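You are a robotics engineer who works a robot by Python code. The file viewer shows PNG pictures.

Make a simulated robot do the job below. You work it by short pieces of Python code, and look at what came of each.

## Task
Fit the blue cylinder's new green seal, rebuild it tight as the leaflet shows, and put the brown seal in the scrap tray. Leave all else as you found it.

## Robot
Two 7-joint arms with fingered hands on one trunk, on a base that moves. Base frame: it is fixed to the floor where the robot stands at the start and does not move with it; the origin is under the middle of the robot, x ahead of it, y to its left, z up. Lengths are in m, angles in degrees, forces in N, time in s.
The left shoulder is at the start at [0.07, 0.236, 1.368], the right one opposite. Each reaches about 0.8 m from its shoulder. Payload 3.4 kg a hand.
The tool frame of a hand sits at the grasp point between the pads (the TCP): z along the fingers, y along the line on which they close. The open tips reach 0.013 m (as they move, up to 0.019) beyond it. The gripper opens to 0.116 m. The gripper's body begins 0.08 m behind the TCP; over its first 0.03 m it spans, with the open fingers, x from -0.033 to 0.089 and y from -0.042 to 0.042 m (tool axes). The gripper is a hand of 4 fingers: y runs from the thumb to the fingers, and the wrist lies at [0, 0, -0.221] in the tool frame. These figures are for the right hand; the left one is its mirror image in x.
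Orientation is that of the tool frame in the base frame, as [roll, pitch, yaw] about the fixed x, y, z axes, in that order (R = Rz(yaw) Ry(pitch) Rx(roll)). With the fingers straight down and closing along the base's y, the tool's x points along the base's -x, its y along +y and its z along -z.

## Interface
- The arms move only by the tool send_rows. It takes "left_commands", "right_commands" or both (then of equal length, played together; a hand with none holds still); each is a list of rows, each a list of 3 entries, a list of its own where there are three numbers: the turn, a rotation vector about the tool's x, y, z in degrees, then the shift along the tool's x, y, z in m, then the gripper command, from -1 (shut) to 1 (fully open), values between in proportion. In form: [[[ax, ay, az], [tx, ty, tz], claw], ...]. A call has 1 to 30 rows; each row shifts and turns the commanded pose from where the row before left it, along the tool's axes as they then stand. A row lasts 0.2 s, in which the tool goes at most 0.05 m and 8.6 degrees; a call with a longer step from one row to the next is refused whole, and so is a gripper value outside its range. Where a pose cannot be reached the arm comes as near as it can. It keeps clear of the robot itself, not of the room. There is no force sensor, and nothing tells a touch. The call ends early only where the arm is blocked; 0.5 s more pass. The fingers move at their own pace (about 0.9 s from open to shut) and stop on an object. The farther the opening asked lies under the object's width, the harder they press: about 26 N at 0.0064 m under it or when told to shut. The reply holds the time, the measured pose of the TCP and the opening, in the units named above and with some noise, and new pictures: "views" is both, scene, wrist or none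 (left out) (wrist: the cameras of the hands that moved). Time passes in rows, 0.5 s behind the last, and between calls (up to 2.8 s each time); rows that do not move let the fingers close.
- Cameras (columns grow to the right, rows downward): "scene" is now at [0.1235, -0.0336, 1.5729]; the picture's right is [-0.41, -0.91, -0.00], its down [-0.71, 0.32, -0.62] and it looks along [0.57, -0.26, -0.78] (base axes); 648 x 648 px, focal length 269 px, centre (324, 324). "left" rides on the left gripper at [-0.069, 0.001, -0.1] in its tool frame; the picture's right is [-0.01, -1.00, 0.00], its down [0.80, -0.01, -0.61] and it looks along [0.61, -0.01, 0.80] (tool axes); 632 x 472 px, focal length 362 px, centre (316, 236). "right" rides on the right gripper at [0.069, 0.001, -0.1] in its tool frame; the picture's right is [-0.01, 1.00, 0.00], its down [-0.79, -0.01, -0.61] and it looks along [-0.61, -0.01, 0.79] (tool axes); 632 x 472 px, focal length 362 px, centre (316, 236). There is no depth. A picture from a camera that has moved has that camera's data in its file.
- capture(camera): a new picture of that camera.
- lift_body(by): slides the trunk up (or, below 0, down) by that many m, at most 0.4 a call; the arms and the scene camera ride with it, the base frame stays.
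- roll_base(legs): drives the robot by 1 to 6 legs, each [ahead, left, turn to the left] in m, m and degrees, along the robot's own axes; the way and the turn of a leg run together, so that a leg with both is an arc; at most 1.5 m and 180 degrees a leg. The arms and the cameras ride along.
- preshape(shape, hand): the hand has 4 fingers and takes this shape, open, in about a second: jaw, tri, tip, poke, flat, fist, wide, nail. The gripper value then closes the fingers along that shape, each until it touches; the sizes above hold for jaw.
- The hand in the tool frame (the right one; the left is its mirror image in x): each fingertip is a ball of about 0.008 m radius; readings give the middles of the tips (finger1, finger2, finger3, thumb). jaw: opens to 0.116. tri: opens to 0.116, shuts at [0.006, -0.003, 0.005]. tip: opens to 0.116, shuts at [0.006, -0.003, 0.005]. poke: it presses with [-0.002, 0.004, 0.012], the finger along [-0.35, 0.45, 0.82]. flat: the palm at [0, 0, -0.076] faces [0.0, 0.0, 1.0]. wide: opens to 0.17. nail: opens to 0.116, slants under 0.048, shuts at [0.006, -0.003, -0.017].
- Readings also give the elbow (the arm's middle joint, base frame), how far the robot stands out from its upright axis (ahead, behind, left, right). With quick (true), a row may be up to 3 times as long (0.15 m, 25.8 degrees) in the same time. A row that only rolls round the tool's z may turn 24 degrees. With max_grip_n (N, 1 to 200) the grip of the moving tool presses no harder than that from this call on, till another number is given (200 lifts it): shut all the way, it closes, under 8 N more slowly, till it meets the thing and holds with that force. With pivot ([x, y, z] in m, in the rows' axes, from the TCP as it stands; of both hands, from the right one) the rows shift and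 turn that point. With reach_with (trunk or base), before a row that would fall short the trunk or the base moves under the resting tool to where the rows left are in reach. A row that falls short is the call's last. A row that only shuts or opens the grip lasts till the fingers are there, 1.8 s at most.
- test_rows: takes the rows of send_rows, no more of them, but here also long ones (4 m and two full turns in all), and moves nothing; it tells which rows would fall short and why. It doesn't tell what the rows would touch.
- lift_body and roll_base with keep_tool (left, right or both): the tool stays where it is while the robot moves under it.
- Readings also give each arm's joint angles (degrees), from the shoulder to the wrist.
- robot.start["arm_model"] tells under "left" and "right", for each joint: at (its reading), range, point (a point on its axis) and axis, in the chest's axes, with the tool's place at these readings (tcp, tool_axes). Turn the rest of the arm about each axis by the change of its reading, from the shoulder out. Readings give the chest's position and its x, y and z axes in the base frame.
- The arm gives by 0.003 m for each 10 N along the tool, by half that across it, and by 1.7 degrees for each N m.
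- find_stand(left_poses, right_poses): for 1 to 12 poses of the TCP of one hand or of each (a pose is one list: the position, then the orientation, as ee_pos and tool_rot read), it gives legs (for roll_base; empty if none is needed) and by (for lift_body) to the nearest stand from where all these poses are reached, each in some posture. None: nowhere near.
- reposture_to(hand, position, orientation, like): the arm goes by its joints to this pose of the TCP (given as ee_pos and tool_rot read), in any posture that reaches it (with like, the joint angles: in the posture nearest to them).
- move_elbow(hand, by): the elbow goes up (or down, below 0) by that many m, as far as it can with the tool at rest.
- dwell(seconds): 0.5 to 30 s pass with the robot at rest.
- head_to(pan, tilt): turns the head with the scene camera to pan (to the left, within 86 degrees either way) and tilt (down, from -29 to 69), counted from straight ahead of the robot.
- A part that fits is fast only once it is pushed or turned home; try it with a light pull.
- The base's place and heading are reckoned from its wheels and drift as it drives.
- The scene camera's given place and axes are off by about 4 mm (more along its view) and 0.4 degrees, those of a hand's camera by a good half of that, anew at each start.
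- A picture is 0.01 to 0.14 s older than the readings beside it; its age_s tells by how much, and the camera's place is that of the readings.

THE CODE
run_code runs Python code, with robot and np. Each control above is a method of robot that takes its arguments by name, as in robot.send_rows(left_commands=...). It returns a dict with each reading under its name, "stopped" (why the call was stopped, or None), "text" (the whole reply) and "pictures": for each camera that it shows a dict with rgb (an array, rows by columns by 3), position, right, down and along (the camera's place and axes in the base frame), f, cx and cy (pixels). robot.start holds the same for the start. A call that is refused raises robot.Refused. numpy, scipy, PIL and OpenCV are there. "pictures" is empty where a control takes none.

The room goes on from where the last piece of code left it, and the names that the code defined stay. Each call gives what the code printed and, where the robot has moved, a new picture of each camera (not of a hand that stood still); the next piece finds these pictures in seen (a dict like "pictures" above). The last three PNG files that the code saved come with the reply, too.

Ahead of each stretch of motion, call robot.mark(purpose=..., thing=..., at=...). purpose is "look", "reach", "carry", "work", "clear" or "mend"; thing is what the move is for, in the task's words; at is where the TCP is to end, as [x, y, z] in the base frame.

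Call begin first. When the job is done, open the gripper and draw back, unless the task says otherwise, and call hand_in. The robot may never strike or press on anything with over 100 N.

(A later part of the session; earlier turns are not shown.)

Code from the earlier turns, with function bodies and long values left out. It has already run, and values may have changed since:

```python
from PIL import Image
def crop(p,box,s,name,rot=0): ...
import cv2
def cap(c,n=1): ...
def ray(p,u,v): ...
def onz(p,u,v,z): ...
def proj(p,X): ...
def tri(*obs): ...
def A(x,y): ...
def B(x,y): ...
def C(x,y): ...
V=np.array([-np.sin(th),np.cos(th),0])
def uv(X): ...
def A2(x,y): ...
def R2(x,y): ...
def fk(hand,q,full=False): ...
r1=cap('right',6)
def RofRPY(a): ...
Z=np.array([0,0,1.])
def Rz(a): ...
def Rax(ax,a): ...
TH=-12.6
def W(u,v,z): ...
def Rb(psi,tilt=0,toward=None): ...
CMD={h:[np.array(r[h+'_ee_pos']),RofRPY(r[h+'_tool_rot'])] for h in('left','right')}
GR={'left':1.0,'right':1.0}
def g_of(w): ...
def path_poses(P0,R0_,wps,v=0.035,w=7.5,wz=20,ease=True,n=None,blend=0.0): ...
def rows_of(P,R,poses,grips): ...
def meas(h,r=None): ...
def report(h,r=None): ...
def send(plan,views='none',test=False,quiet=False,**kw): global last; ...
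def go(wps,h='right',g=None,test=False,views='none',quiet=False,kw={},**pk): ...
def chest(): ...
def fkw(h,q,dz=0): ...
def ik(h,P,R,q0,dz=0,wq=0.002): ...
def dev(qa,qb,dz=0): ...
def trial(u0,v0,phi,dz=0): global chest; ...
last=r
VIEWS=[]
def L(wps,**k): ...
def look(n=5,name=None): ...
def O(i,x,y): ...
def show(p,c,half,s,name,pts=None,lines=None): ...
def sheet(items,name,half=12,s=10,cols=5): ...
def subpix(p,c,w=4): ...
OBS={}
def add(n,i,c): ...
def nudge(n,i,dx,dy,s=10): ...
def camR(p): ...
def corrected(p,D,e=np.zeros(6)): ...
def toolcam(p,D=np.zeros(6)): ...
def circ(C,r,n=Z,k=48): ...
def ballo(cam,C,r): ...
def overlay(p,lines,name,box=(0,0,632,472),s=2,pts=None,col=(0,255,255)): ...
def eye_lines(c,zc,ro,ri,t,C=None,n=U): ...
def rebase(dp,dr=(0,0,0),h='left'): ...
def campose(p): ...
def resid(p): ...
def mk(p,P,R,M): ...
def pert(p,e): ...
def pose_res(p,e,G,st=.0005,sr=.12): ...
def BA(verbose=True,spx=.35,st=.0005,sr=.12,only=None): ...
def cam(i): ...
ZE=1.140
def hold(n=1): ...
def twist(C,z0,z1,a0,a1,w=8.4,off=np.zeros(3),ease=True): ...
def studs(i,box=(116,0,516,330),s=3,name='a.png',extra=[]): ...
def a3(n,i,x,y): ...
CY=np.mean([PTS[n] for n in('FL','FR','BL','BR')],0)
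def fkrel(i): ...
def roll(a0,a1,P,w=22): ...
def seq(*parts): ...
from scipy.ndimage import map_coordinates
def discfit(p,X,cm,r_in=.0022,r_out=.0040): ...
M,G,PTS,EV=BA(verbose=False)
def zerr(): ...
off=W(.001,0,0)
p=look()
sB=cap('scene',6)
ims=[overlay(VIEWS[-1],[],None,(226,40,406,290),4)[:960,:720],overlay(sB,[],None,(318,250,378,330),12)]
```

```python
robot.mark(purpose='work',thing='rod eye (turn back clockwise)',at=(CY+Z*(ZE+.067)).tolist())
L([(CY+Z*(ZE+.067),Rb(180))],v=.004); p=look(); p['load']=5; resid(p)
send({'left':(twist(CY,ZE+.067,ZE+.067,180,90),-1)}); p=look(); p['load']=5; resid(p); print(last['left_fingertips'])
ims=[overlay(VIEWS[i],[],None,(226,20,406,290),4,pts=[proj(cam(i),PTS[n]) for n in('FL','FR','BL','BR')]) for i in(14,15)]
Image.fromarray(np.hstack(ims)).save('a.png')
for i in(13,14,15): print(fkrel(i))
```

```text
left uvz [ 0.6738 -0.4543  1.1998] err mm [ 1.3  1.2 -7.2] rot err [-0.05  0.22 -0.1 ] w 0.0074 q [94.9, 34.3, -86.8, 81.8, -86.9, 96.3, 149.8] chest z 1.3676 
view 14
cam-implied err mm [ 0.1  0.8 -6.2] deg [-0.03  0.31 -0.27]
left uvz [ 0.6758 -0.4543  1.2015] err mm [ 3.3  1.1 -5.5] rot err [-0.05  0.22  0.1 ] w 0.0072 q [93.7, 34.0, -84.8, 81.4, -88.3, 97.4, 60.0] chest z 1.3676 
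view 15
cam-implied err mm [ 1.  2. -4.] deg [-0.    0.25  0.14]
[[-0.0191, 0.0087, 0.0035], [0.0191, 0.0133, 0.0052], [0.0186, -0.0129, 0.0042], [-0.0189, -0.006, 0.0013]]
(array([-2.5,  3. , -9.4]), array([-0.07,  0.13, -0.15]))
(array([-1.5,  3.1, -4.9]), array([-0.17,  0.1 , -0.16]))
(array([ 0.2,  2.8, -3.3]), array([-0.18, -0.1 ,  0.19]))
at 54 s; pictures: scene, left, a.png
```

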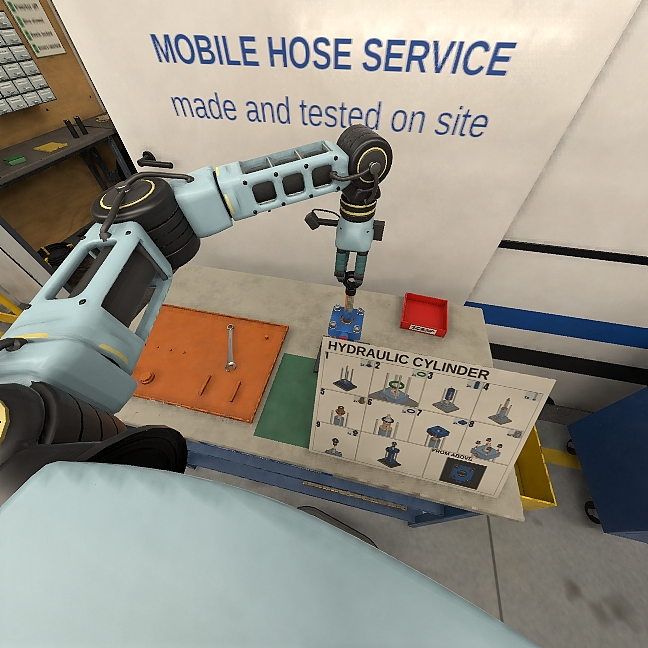

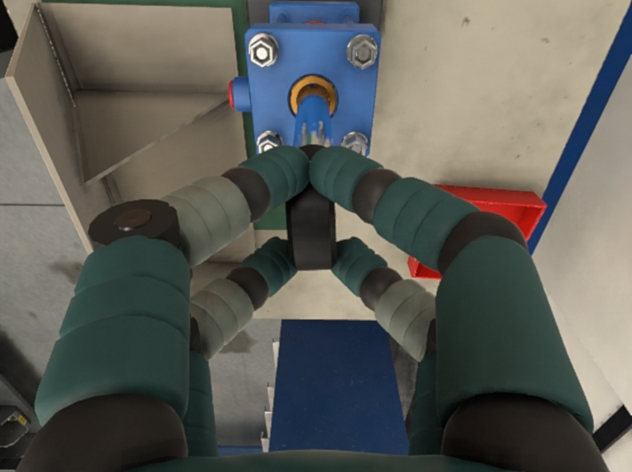

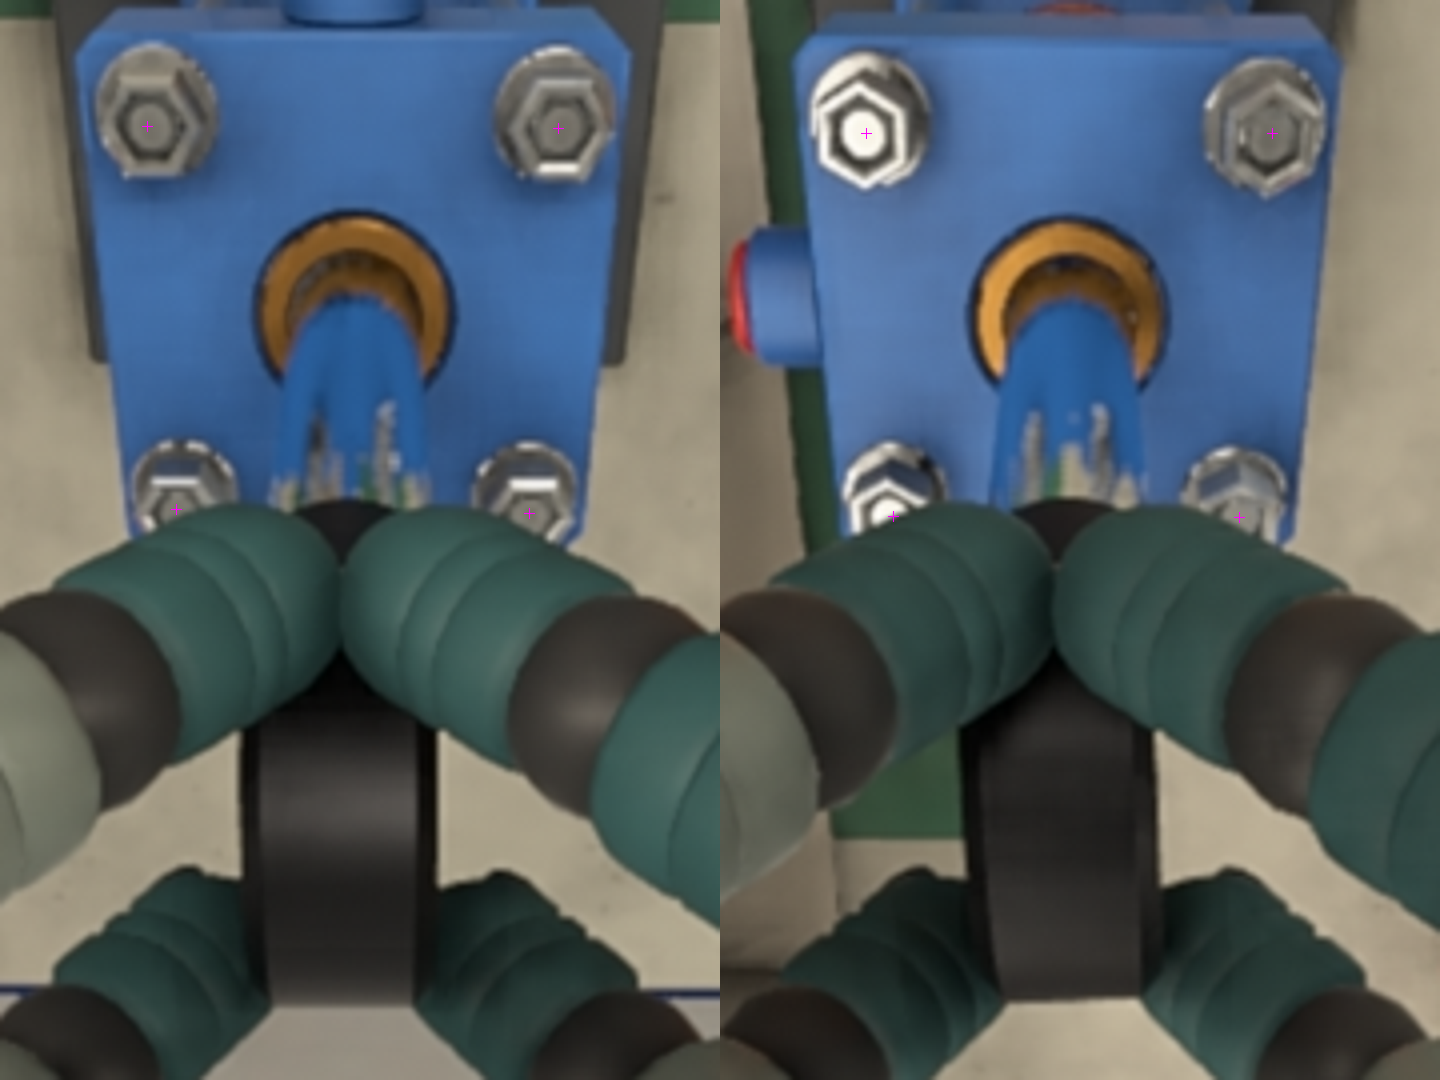

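```python
robot.mark(purpose='work',thing='piston rod (push home)',at=(CY+Z*ZE).tolist())
P=CY+Z*(ZE+.001)
L([(P,Rb(90))],v=.015)
robot.mark(purpose='reach',thing='spanner (side view of the cylinder on the way)',at=(CY+W(0,.09,1.07)).tolist())
ps=path_poses(P,Rb(90),[(CY+W(0,.05,1.135),Rb(90,12,-90)),(CY+W(0,.09,1.07),Rb(90,40,-90))],v=.025,blend=1)
send(seq(([(P,Rb(90))],g_of(.05)),(ps,list(np.linspace(g_of(.06),1,len(ps))))))
p=look(8); resid(p); i=len(VIEWS)-1
studs(i,(196,0,436,400),3.5,'a.png'); studs(i,(256,220,376,340),10,'b.png');
```

```text
left uvz [ 0.6735 -0.4539  1.1445] err mm [1.  1.5 3.5] rot err [-0.02 -0.1  -0.2 ] w 0.0079 q [88.1, 34.3, -87.3, 82.0, -92.1, 91.2, 59.5] chest z 1.3685 
left uvz [ 0.674  -0.3648  1.0703] err mm [1.5 0.7 0.3] rot err [ 0.21  0.03 -0.26] w 0.1159 q [62.1, 63.4, -75.5, 84.6, -62.9, 60.3, 18.5] chest z 1.3722 
view 16
cam-implied err mm [1.  1.9 0.5] deg [ 0.05  0.08 -0.29]
at 60 s; pictures: scene, left, a.png, b.png
```

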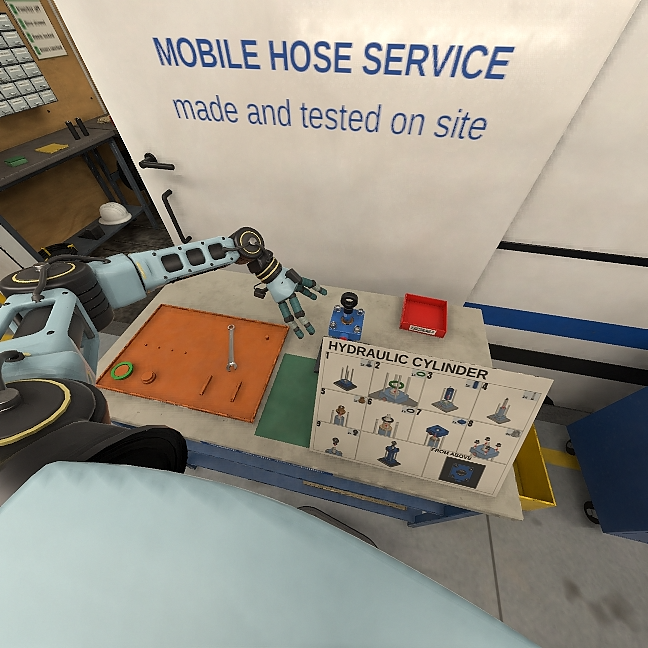

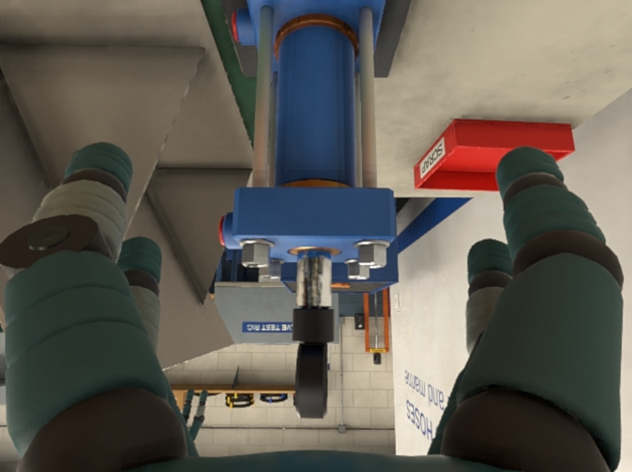

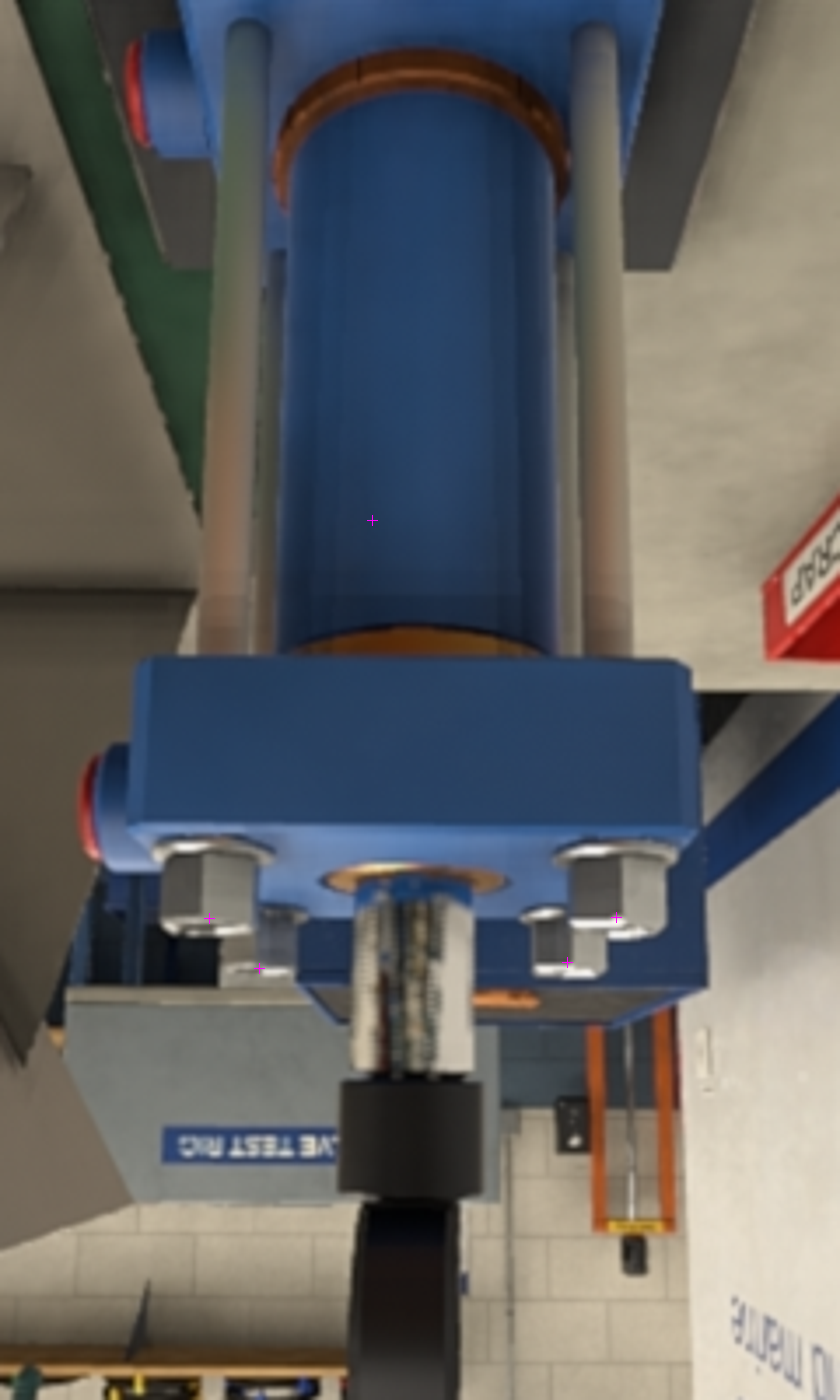

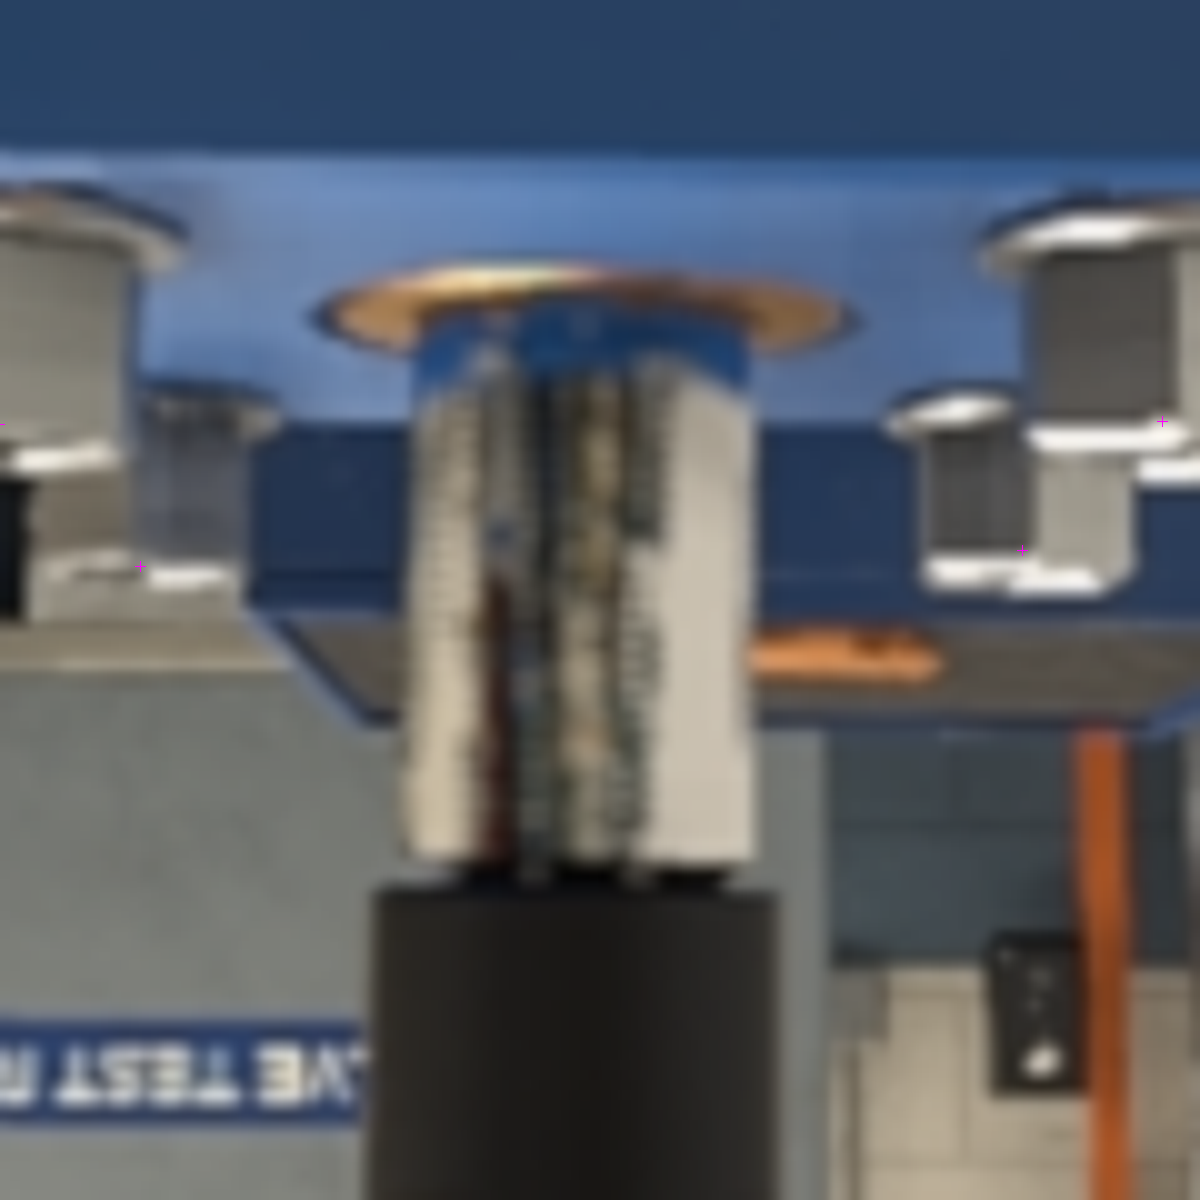

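```python
c=cam(16)
def onv(c,x,y,v):
    o,d=ray(c,x,y); return uv(o+d*(v-o@V)/(d@V))
cu,cv_=uv(CY)[:2]
def q(x,y): return (196+x/3.5,y/3.5)
hw=.0385
print('cap near top/bottom',onv(c,*q(410,825),cv_+hw),onv(c,*q(410,659),cv_+hw),'far top',onv(c,256+600/10,220+422/10,cv_-hw))
print('cap sides',onv(c,*q(130,820),cv_+hw-.003),onv(c,*q(698,825),cv_+hw-.003))
print('nut BL top',onv(c,*q(618,931),cv_+.029),'flange bottom near',onv(c,*q(618,840),cv_+.029+.009),'hex bottom near',onv(c,*q(618,857),cv_+.029+.007))
print('rod top',onv(c,315,308.8,cv_+.009),'neck top',onv(c,315,341.5,cv_+.012),'eye top',onv(c,312,418,cv_))
print('barrel top',onv(c,*q(415,626),cv_+.024),'barrel sides',onv(c,*q(280,600),cv_),onv(c,*q(558,600),cv_),'barrel bottom',onv(c,*q(420,91),cv_+.024))
print('seal sides',onv(c,*q(273,185),cv_),onv(c,*q(572,190),cv_),'seal near bottom',onv(c,*q(420,47),cv_+.028),'seal near top',onv(c,*q(420,72),cv_+.028))
print('tie rod foot',onv(c,*q(248,18),cv_+.029+.004),'width',onv(c,*q(199,640),cv_+.029),onv(c,*q(250,640),cv_+.029))
for i,(a,b) in((2,((294,301),(383,272))),(3,((292,329),(386,300)))):
    print(uv(onz(cam(i),*a,.889)),uv(onz(cam(i),*b,.889)))
```

```text
cap near top/bottom [ 0.672  -0.4169  1.0627] [ 0.6718 -0.4169  1.0387] far top [ 0.6736 -0.4939  1.064 ]
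cap sides [ 0.6329 -0.4199  1.0616] [ 0.7122 -0.4199  1.0617]
nut BL top [ 0.7017 -0.4264  1.0758] flange bottom near [ 0.7006 -0.4174  1.0645] hex bottom near [ 0.7008 -0.4194  1.0664]
rod top [ 0.6732 -0.4464  1.0964] neck top [ 0.6733 -0.4434  1.1132] eye top [ 0.672  -0.4554  1.1528]
barrel top [ 0.6724 -0.4314  1.028 ] barrel sides [ 0.6486 -0.4554  1.0138] [ 0.6973 -0.4554  1.0134] barrel bottom [ 0.6725 -0.4314  0.9307]
seal sides [ 0.6446 -0.4554  0.9298] [ 0.7013 -0.4554  0.9304] seal near bottom [ 0.6724 -0.4274  0.9257] seal near top [ 0.6725 -0.4274  0.9307]
tie rod foot [ 0.644  -0.4224  0.9251] width [ 0.6401 -0.4264  1.0324] [ 0.6478 -0.4264  1.0324]
[ 0.7047 -0.0789  0.889 ] [ 0.5673 -0.1456  0.889 ]
[ 0.7045 -0.0789  0.889 ] [ 0.5697 -0.1446  0.889 ]
at 60 s; pictures: none, as the robot has not moved
```

```python
SP=W(.637,-.112,0)
robot.mark(purpose='reach',thing='spanner',at=(SP+Z*.90).tolist())
L([(W(.66,-.28,1.06),Rb(100,18,-90)),(SP+Z*.985,Rb(116))],v=.045,blend=1.5)
p=look(8); resid(p); i=len(VIEWS)-1
studs(i,(116,40,516,220),3.8,'a.png');
```

```text
left uvz [ 0.6376 -0.1089  0.9871] err mm [0.6 3.1 2.1] rot err [-0.19 -0.05 -0.1 ] w 0.1159 q [61.6, 76.7, -84.9, 82.8, -93.6, 66.7, 44.4] chest z 1.3697 
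view 17
cam-implied err mm [-1.5  2.5  1.5] deg [-0.23  0.17 -0.28]
at 62 s; pictures: scene, left, a.png
```

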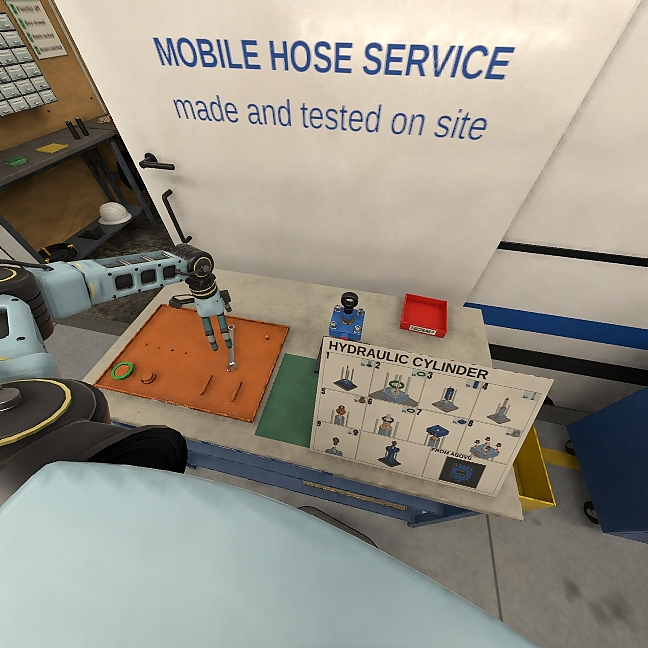

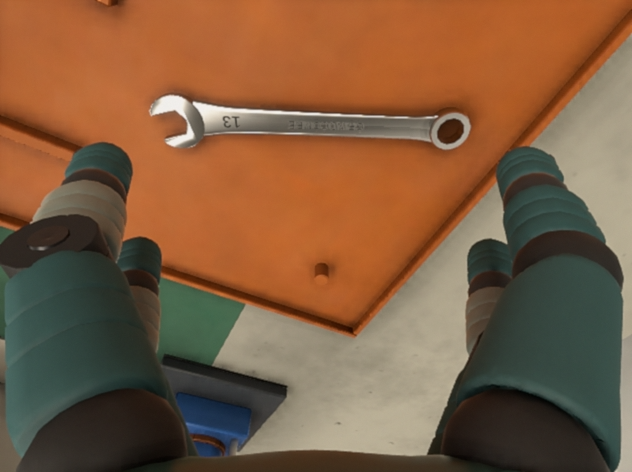

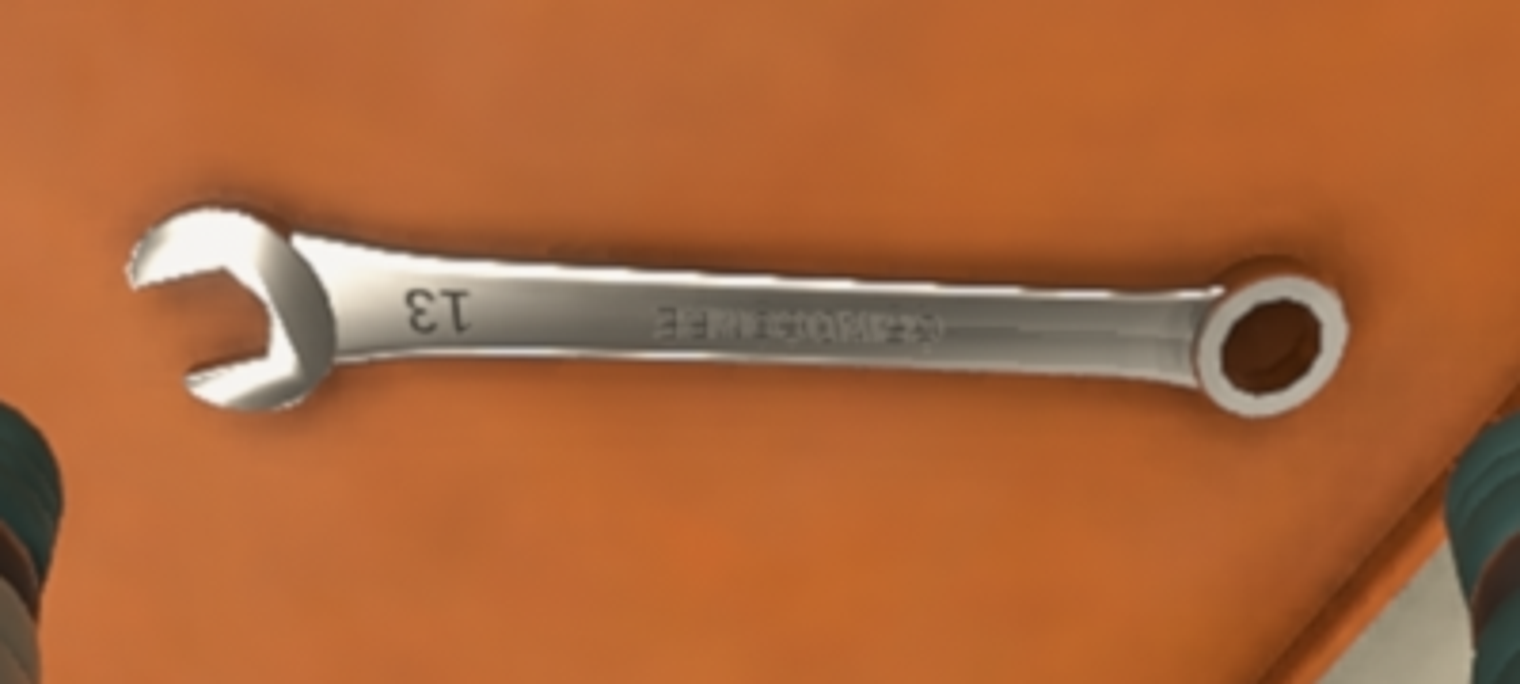

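```python
p=cap('left',4); print(p['position'],VIEWS[17]['position'])
p17=VIEWS[17]
ims=[overlay(p17,[],None,(140,85,220,160),9),overlay(p17,[],None,(410,90,490,165),9)]
ims2=[overlay(p17,[],None,(300,250,380,345),9)[:675],overlay(p17,[],None,(200,280,280,355),9)]
Image.fromarray(np.vstack([np.hstack(ims),np.hstack(ims2)])).save('a.png')
d=np.abs(p['rgb'].astype(float)-p17['rgb']).mean(2); print(d.mean(),d[100:150,150:470].mean())
c=cam(17); print({n:proj(c,PTS[n]).round(1) for n in('peg','trayBR','matBL')})
```

```text
[ 0.5805 -0.1785  1.0854] [ 0.5805 -0.1785  1.0854]
0.4981148984481155 0.5831875
{'peg': array([321.7, 277.4]), 'trayBR': array([354.5, 338.3]), 'matBL': array([246.2, 300.8])}
at 62 s; pictures: a.png
```

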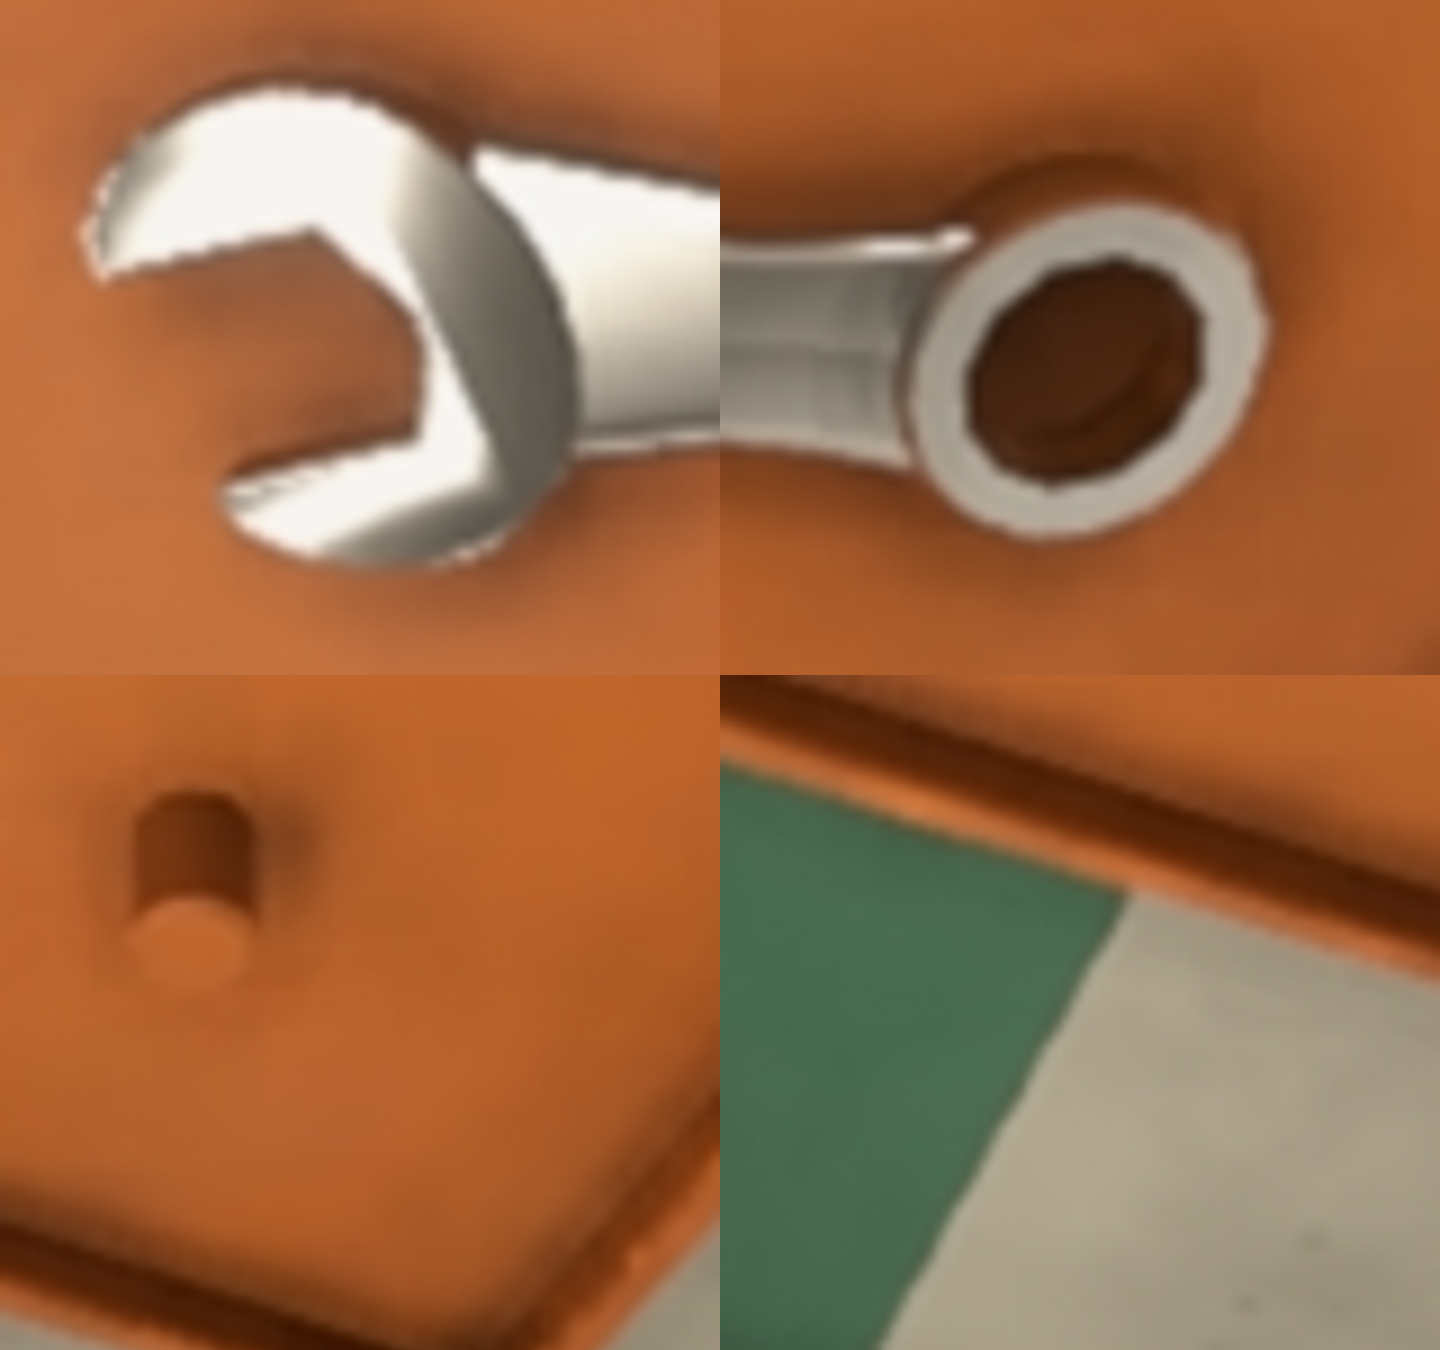

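```python
VIEWS[17]['load']=5; VIEWS[16]['load']=3
r=robot.preshape(shape='nail',hand='left'); last=r
print(r['left_shape'],r['left_grip_width'],r['left_fingertips']); GR['left']=1.0
L([(SP+W(.005,0,.94),Rb(26))],w=8.5,g=g_of(.030))
print(last['left_fingertips'],last['left_grip_width'])
p=look(8,'a.png'); p['load']=5; resid(p)
```

```text
nail 0.1159 [[-0.0193, 0.0667, 0.0048], [0.0189, 0.0656, 0.0049], [0.0195, -0.0654, 0.0048], [-0.0172, -0.0663, 0.0044]]
left uvz [ 0.6433 -0.1104  0.9427] err mm [1.3 1.6 2.7] rot err [ 0.03  0.31 -0.2 ] w 0.0294 q [60.0, 70.8, -89.0, 75.0, -92.6, 61.0, -47.2] chest z 1.3697 
[[-0.0191, 0.0226, -0.0171], [0.0185, 0.023, -0.0171], [0.0191, -0.0232, -0.0168], [-0.019, -0.023, -0.0178]] 0.0294
view 18
cam-implied err mm [1.4 0.5 1.9] deg [ 0.04  0.11 -0.13]
at 66 s; pictures: scene, left, a.png
```

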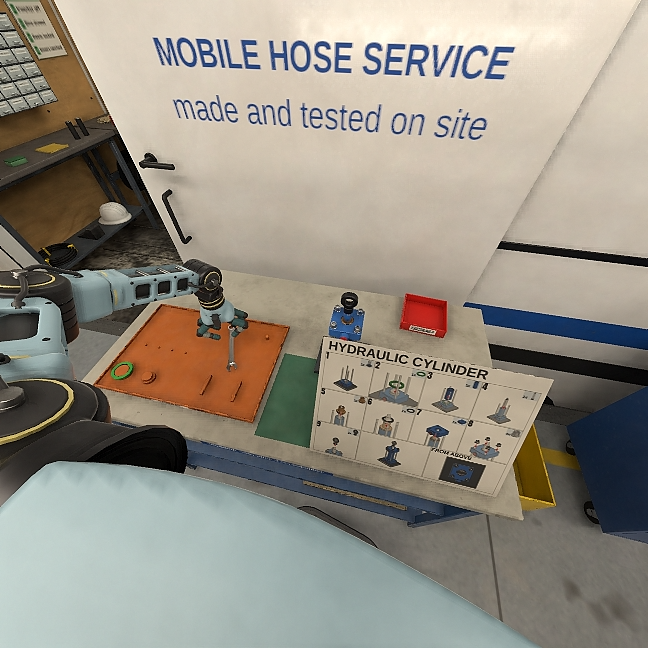

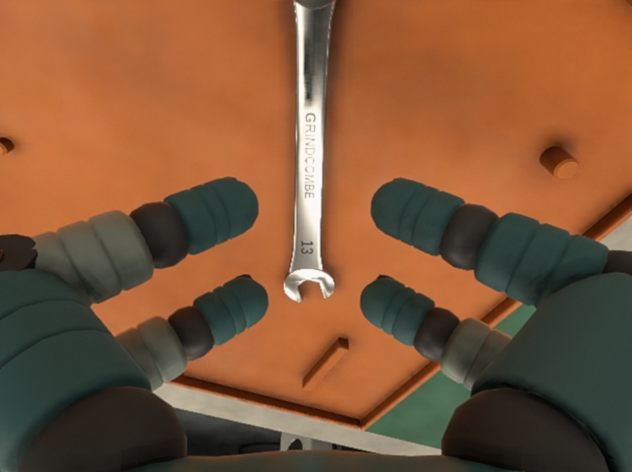

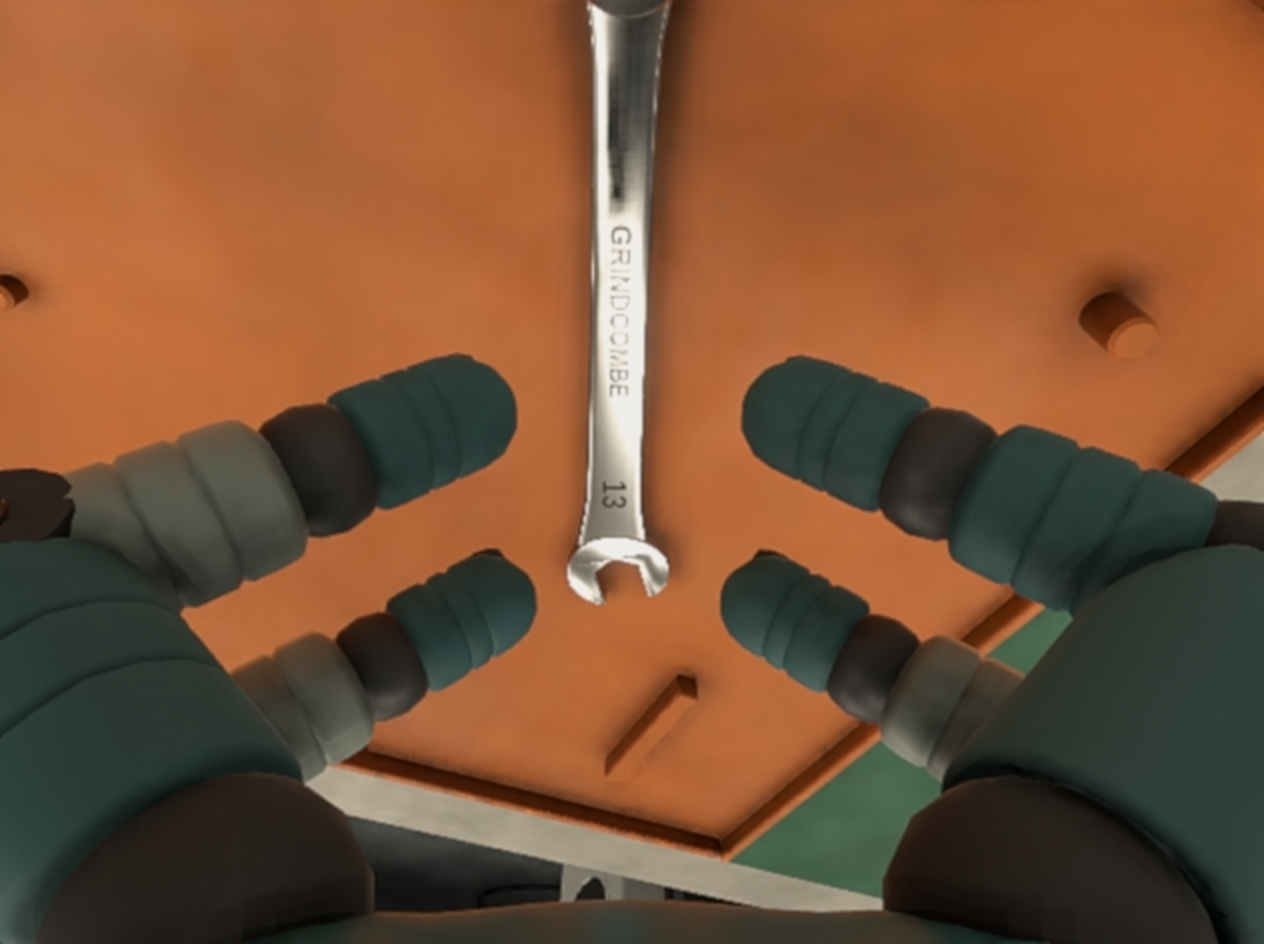

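```python
p18=VIEWS[18]
ims=[overlay(p18,[],None,(274,235,344,310),10),overlay(p18,[],None,(525,125,595,200),10)]
ims2=[overlay(p18,[],None,(280,0,350,70),10),overlay(p18,[],None,(325,380,395,450),10)]
Image.fromarray(np.vstack([np.hstack(ims),np.hstack(ims2)])).save('a.png')
```

```text
at 66 s; pictures: a.png
```

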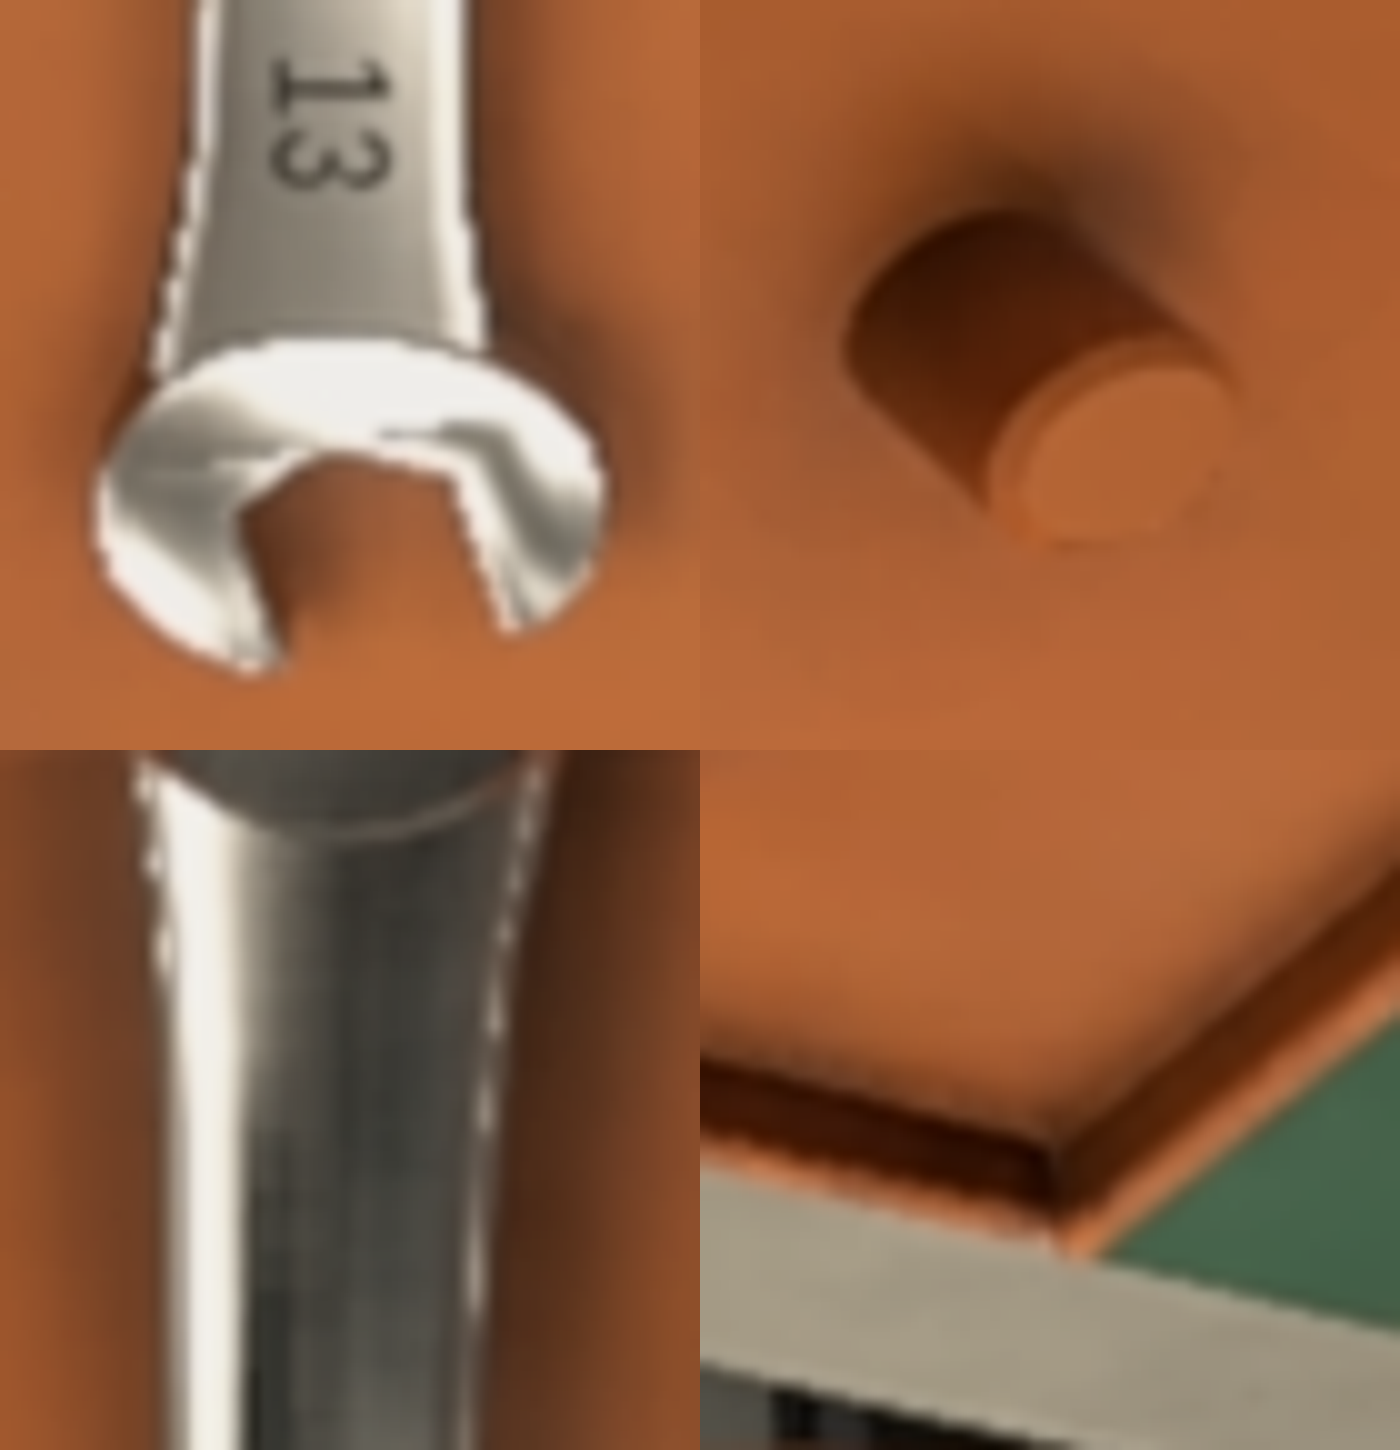

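```python
for n,a,b in[('sA',(313,228),(238,512)),('sB',(425,325),(330,455)),('sC',(420,440),(455,478)),('sTA',(100,280),(280,662)),('sTC',(218,492),(505,630))]:
    add(n,17,(140+a[0]/9,85+a[1]/9)); add(n,18,(274+b[0]/10,235+b[1]/10))
add('s1',17,(116+455/3.8,40+293/3.8)); add('s1',18,(274+27.8,235+8.5))
add('peg',17,(321.3,279.8)); add('peg',18,(567.8,170.2)); add('pegb',17,(321.5,268.3)); add('pegb',18,(551,155.5)); add('trayFR',18,(361.8,431.2)); add('trayBR',17,(300+500/9,250+(1350-675)/9+11))
OBS['trayBR'].pop(17)
M,G,PTS,EV=BA()
c=cam(17)
print('ring',uv(onz(c,450.9,131.2,.894)))
for x in(250,300,350,400):
    g=VIEWS[17]['rgb'][95:150,x].astype(float); m=(g[:,2]/g[:,0]>.6); ys=np.where(m)[0]
    a,b=onz(c,x+.5,95+ys[0],.891),onz(c,x+.5,95+ys[-1]+1,.891); print(uv((a+b)/2),np.linalg.norm(a-b))
```

```text
FL [ 0.6436 -0.4265  1.0749] res [0.2 0.3 0.2 0.2 0.1 0.2]
BL [ 0.7014 -0.4261  1.0743] res [0.2 0.3 0.5 0.3 0.2 0.2]
BR [ 0.7012 -0.4844  1.0741] res [0.2 0.2 0.1 0.5 0.2 0.3]
FR [ 0.6436 -0.4843  1.0756] res [0.3 0.2 0.2 0.3 0.1 0.2 0.1 0.4]
matFL [ 0.4042 -0.2769  0.8784] res [0.  0.2 0.2]
matBL [ 0.6543 -0.2771  0.88  ] res [0.4 0.2 0.1 0.3]
matBR [ 0.6542 -0.696   0.8809] res [0.2 0.1 0.2 0.1]
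leafTL [ 0.5487 -0.4229  1.1465] res [0. 0.]
trayBR [ 0.7492 -0.2643  0.8943] res [0.1 0.3 0.3 0.3 0.5]
trayFR [ 0.4298 -0.2631  0.8921] res [0.8 0.4 0.4]
peg [ 0.6901 -0.2097  0.8987] res [0.4 0.5 0.5 0.7 0.4]
sA [ 0.566  -0.1384  0.8901] res [0.3 0.3]
sB [ 0.5737 -0.1407  0.8913] res [0.3 0.3]
sC [ 0.5752 -0.148   0.8913] res [0.2 0.2]
sTA [ 0.5554 -0.1466  0.8904] res [0.6 0.7]
sTC [ 0.5647 -0.1569  0.8909] res [0.2 0.2]
s1 [ 0.5967 -0.1268  0.8911] res [0.1 0. ]
pegb [ 0.6904 -0.2089  0.8859] res [0.6 0.4]
cost 140.7 dof 198 M mm [-2.15 -0.62 -0.  ] +- [0.54 0.28 2.  ] deg [-0.05 -0.14 -0.  ] +- [0.07 0.07 0.09]
G [-0.05 -0.07  0.42] [-0.06  0.01 -0.09]
0 [-0.67 -0.38  0.9 ] [-0.11 -0.05 -0.18]
1 [0.39 0.02 0.2 ] [ 0.05  0.09 -0.08]
2 [0.33 0.2  0.04] [-0.02 -0.1   0.07]
3 [-0.8  -0.09  0.59] [-0.06 -0.03  0.06]
4 [-0.37  0.29 -0.73] [ 0.01  0.18 -0.34]
5 [ 0.04 -1.06 -1.47] [ 0.23  0.16 -0.09]
6 [ 1.17  0.55 -1.17] [ 0.11 -0.11  0.  ]
10 [ 0.35 -0.23  0.84] [-0.22  0.12 -0.3 ]
17 [-0.59  2.38  1.81] [-0.21  0.05 -0.21]
18 [1.44 0.41 1.04] [ 0.05  0.18 -0.1 ]
ring [ 0.7046 -0.0809  0.894 ]
[ 0.6047 -0.1255  0.891 ] 0.014474371979358282
[ 0.6296 -0.1144  0.891 ] 0.01336841726220807
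[ 0.6547 -0.1034  0.891 ] 0.012932313594920891
[ 0.68   -0.0922  0.891 ] 0.013124064368383216
at 66 s; pictures: none, as the robot has not moved
```

```python
print(uv(CMD['left'][0]), len(VIEWS))
AZS=23.9; dS=Rz(TH+AZS)@np.array([1.,0,0])
NUT0=W(.5676,-.1456,0)
SG=W(.6296,-.1144,0); SG=SG+dS*((NUT0-SG)@dS+.088); print(uv(SG))
TOFF=W(.001,.0008,.0012)   # actual minus commanded, at the tray
robot.mark(purpose='reach',thing='spanner',at=(SG+Z*.877).tolist())
L([(SG+Z*.883-TOFF,Rb(AZS))],v=.02,g=g_of(.023))
p=look(6,'a.png'); p['load']=5; resid(p); print(last['left_fingertips'])
```

```text
[ 0.642 -0.112  0.94 ] 19
[ 0.6467 -0.1068  0.    ]
left uvz [ 0.6474 -0.1078  0.8819] err mm [ 1.7 -0.1  0.1] rot err [-0.31  0.04 -0.1 ] w 0.023 q [53.9, 62.2, -89.4, 61.5, -89.6, 54.3, -54.9] chest z 1.3698 
view 19
cam-implied err mm [1.8 1.4 0.6] deg [-0.2   0.01 -0.02]
[[-0.0195, 0.0205, -0.017], [0.0191, 0.0196, -0.0176], [0.0198, -0.0192, -0.0176], [-0.0187, -0.0187, -0.0168]]
at 68 s; pictures: scene, left, a.png
```

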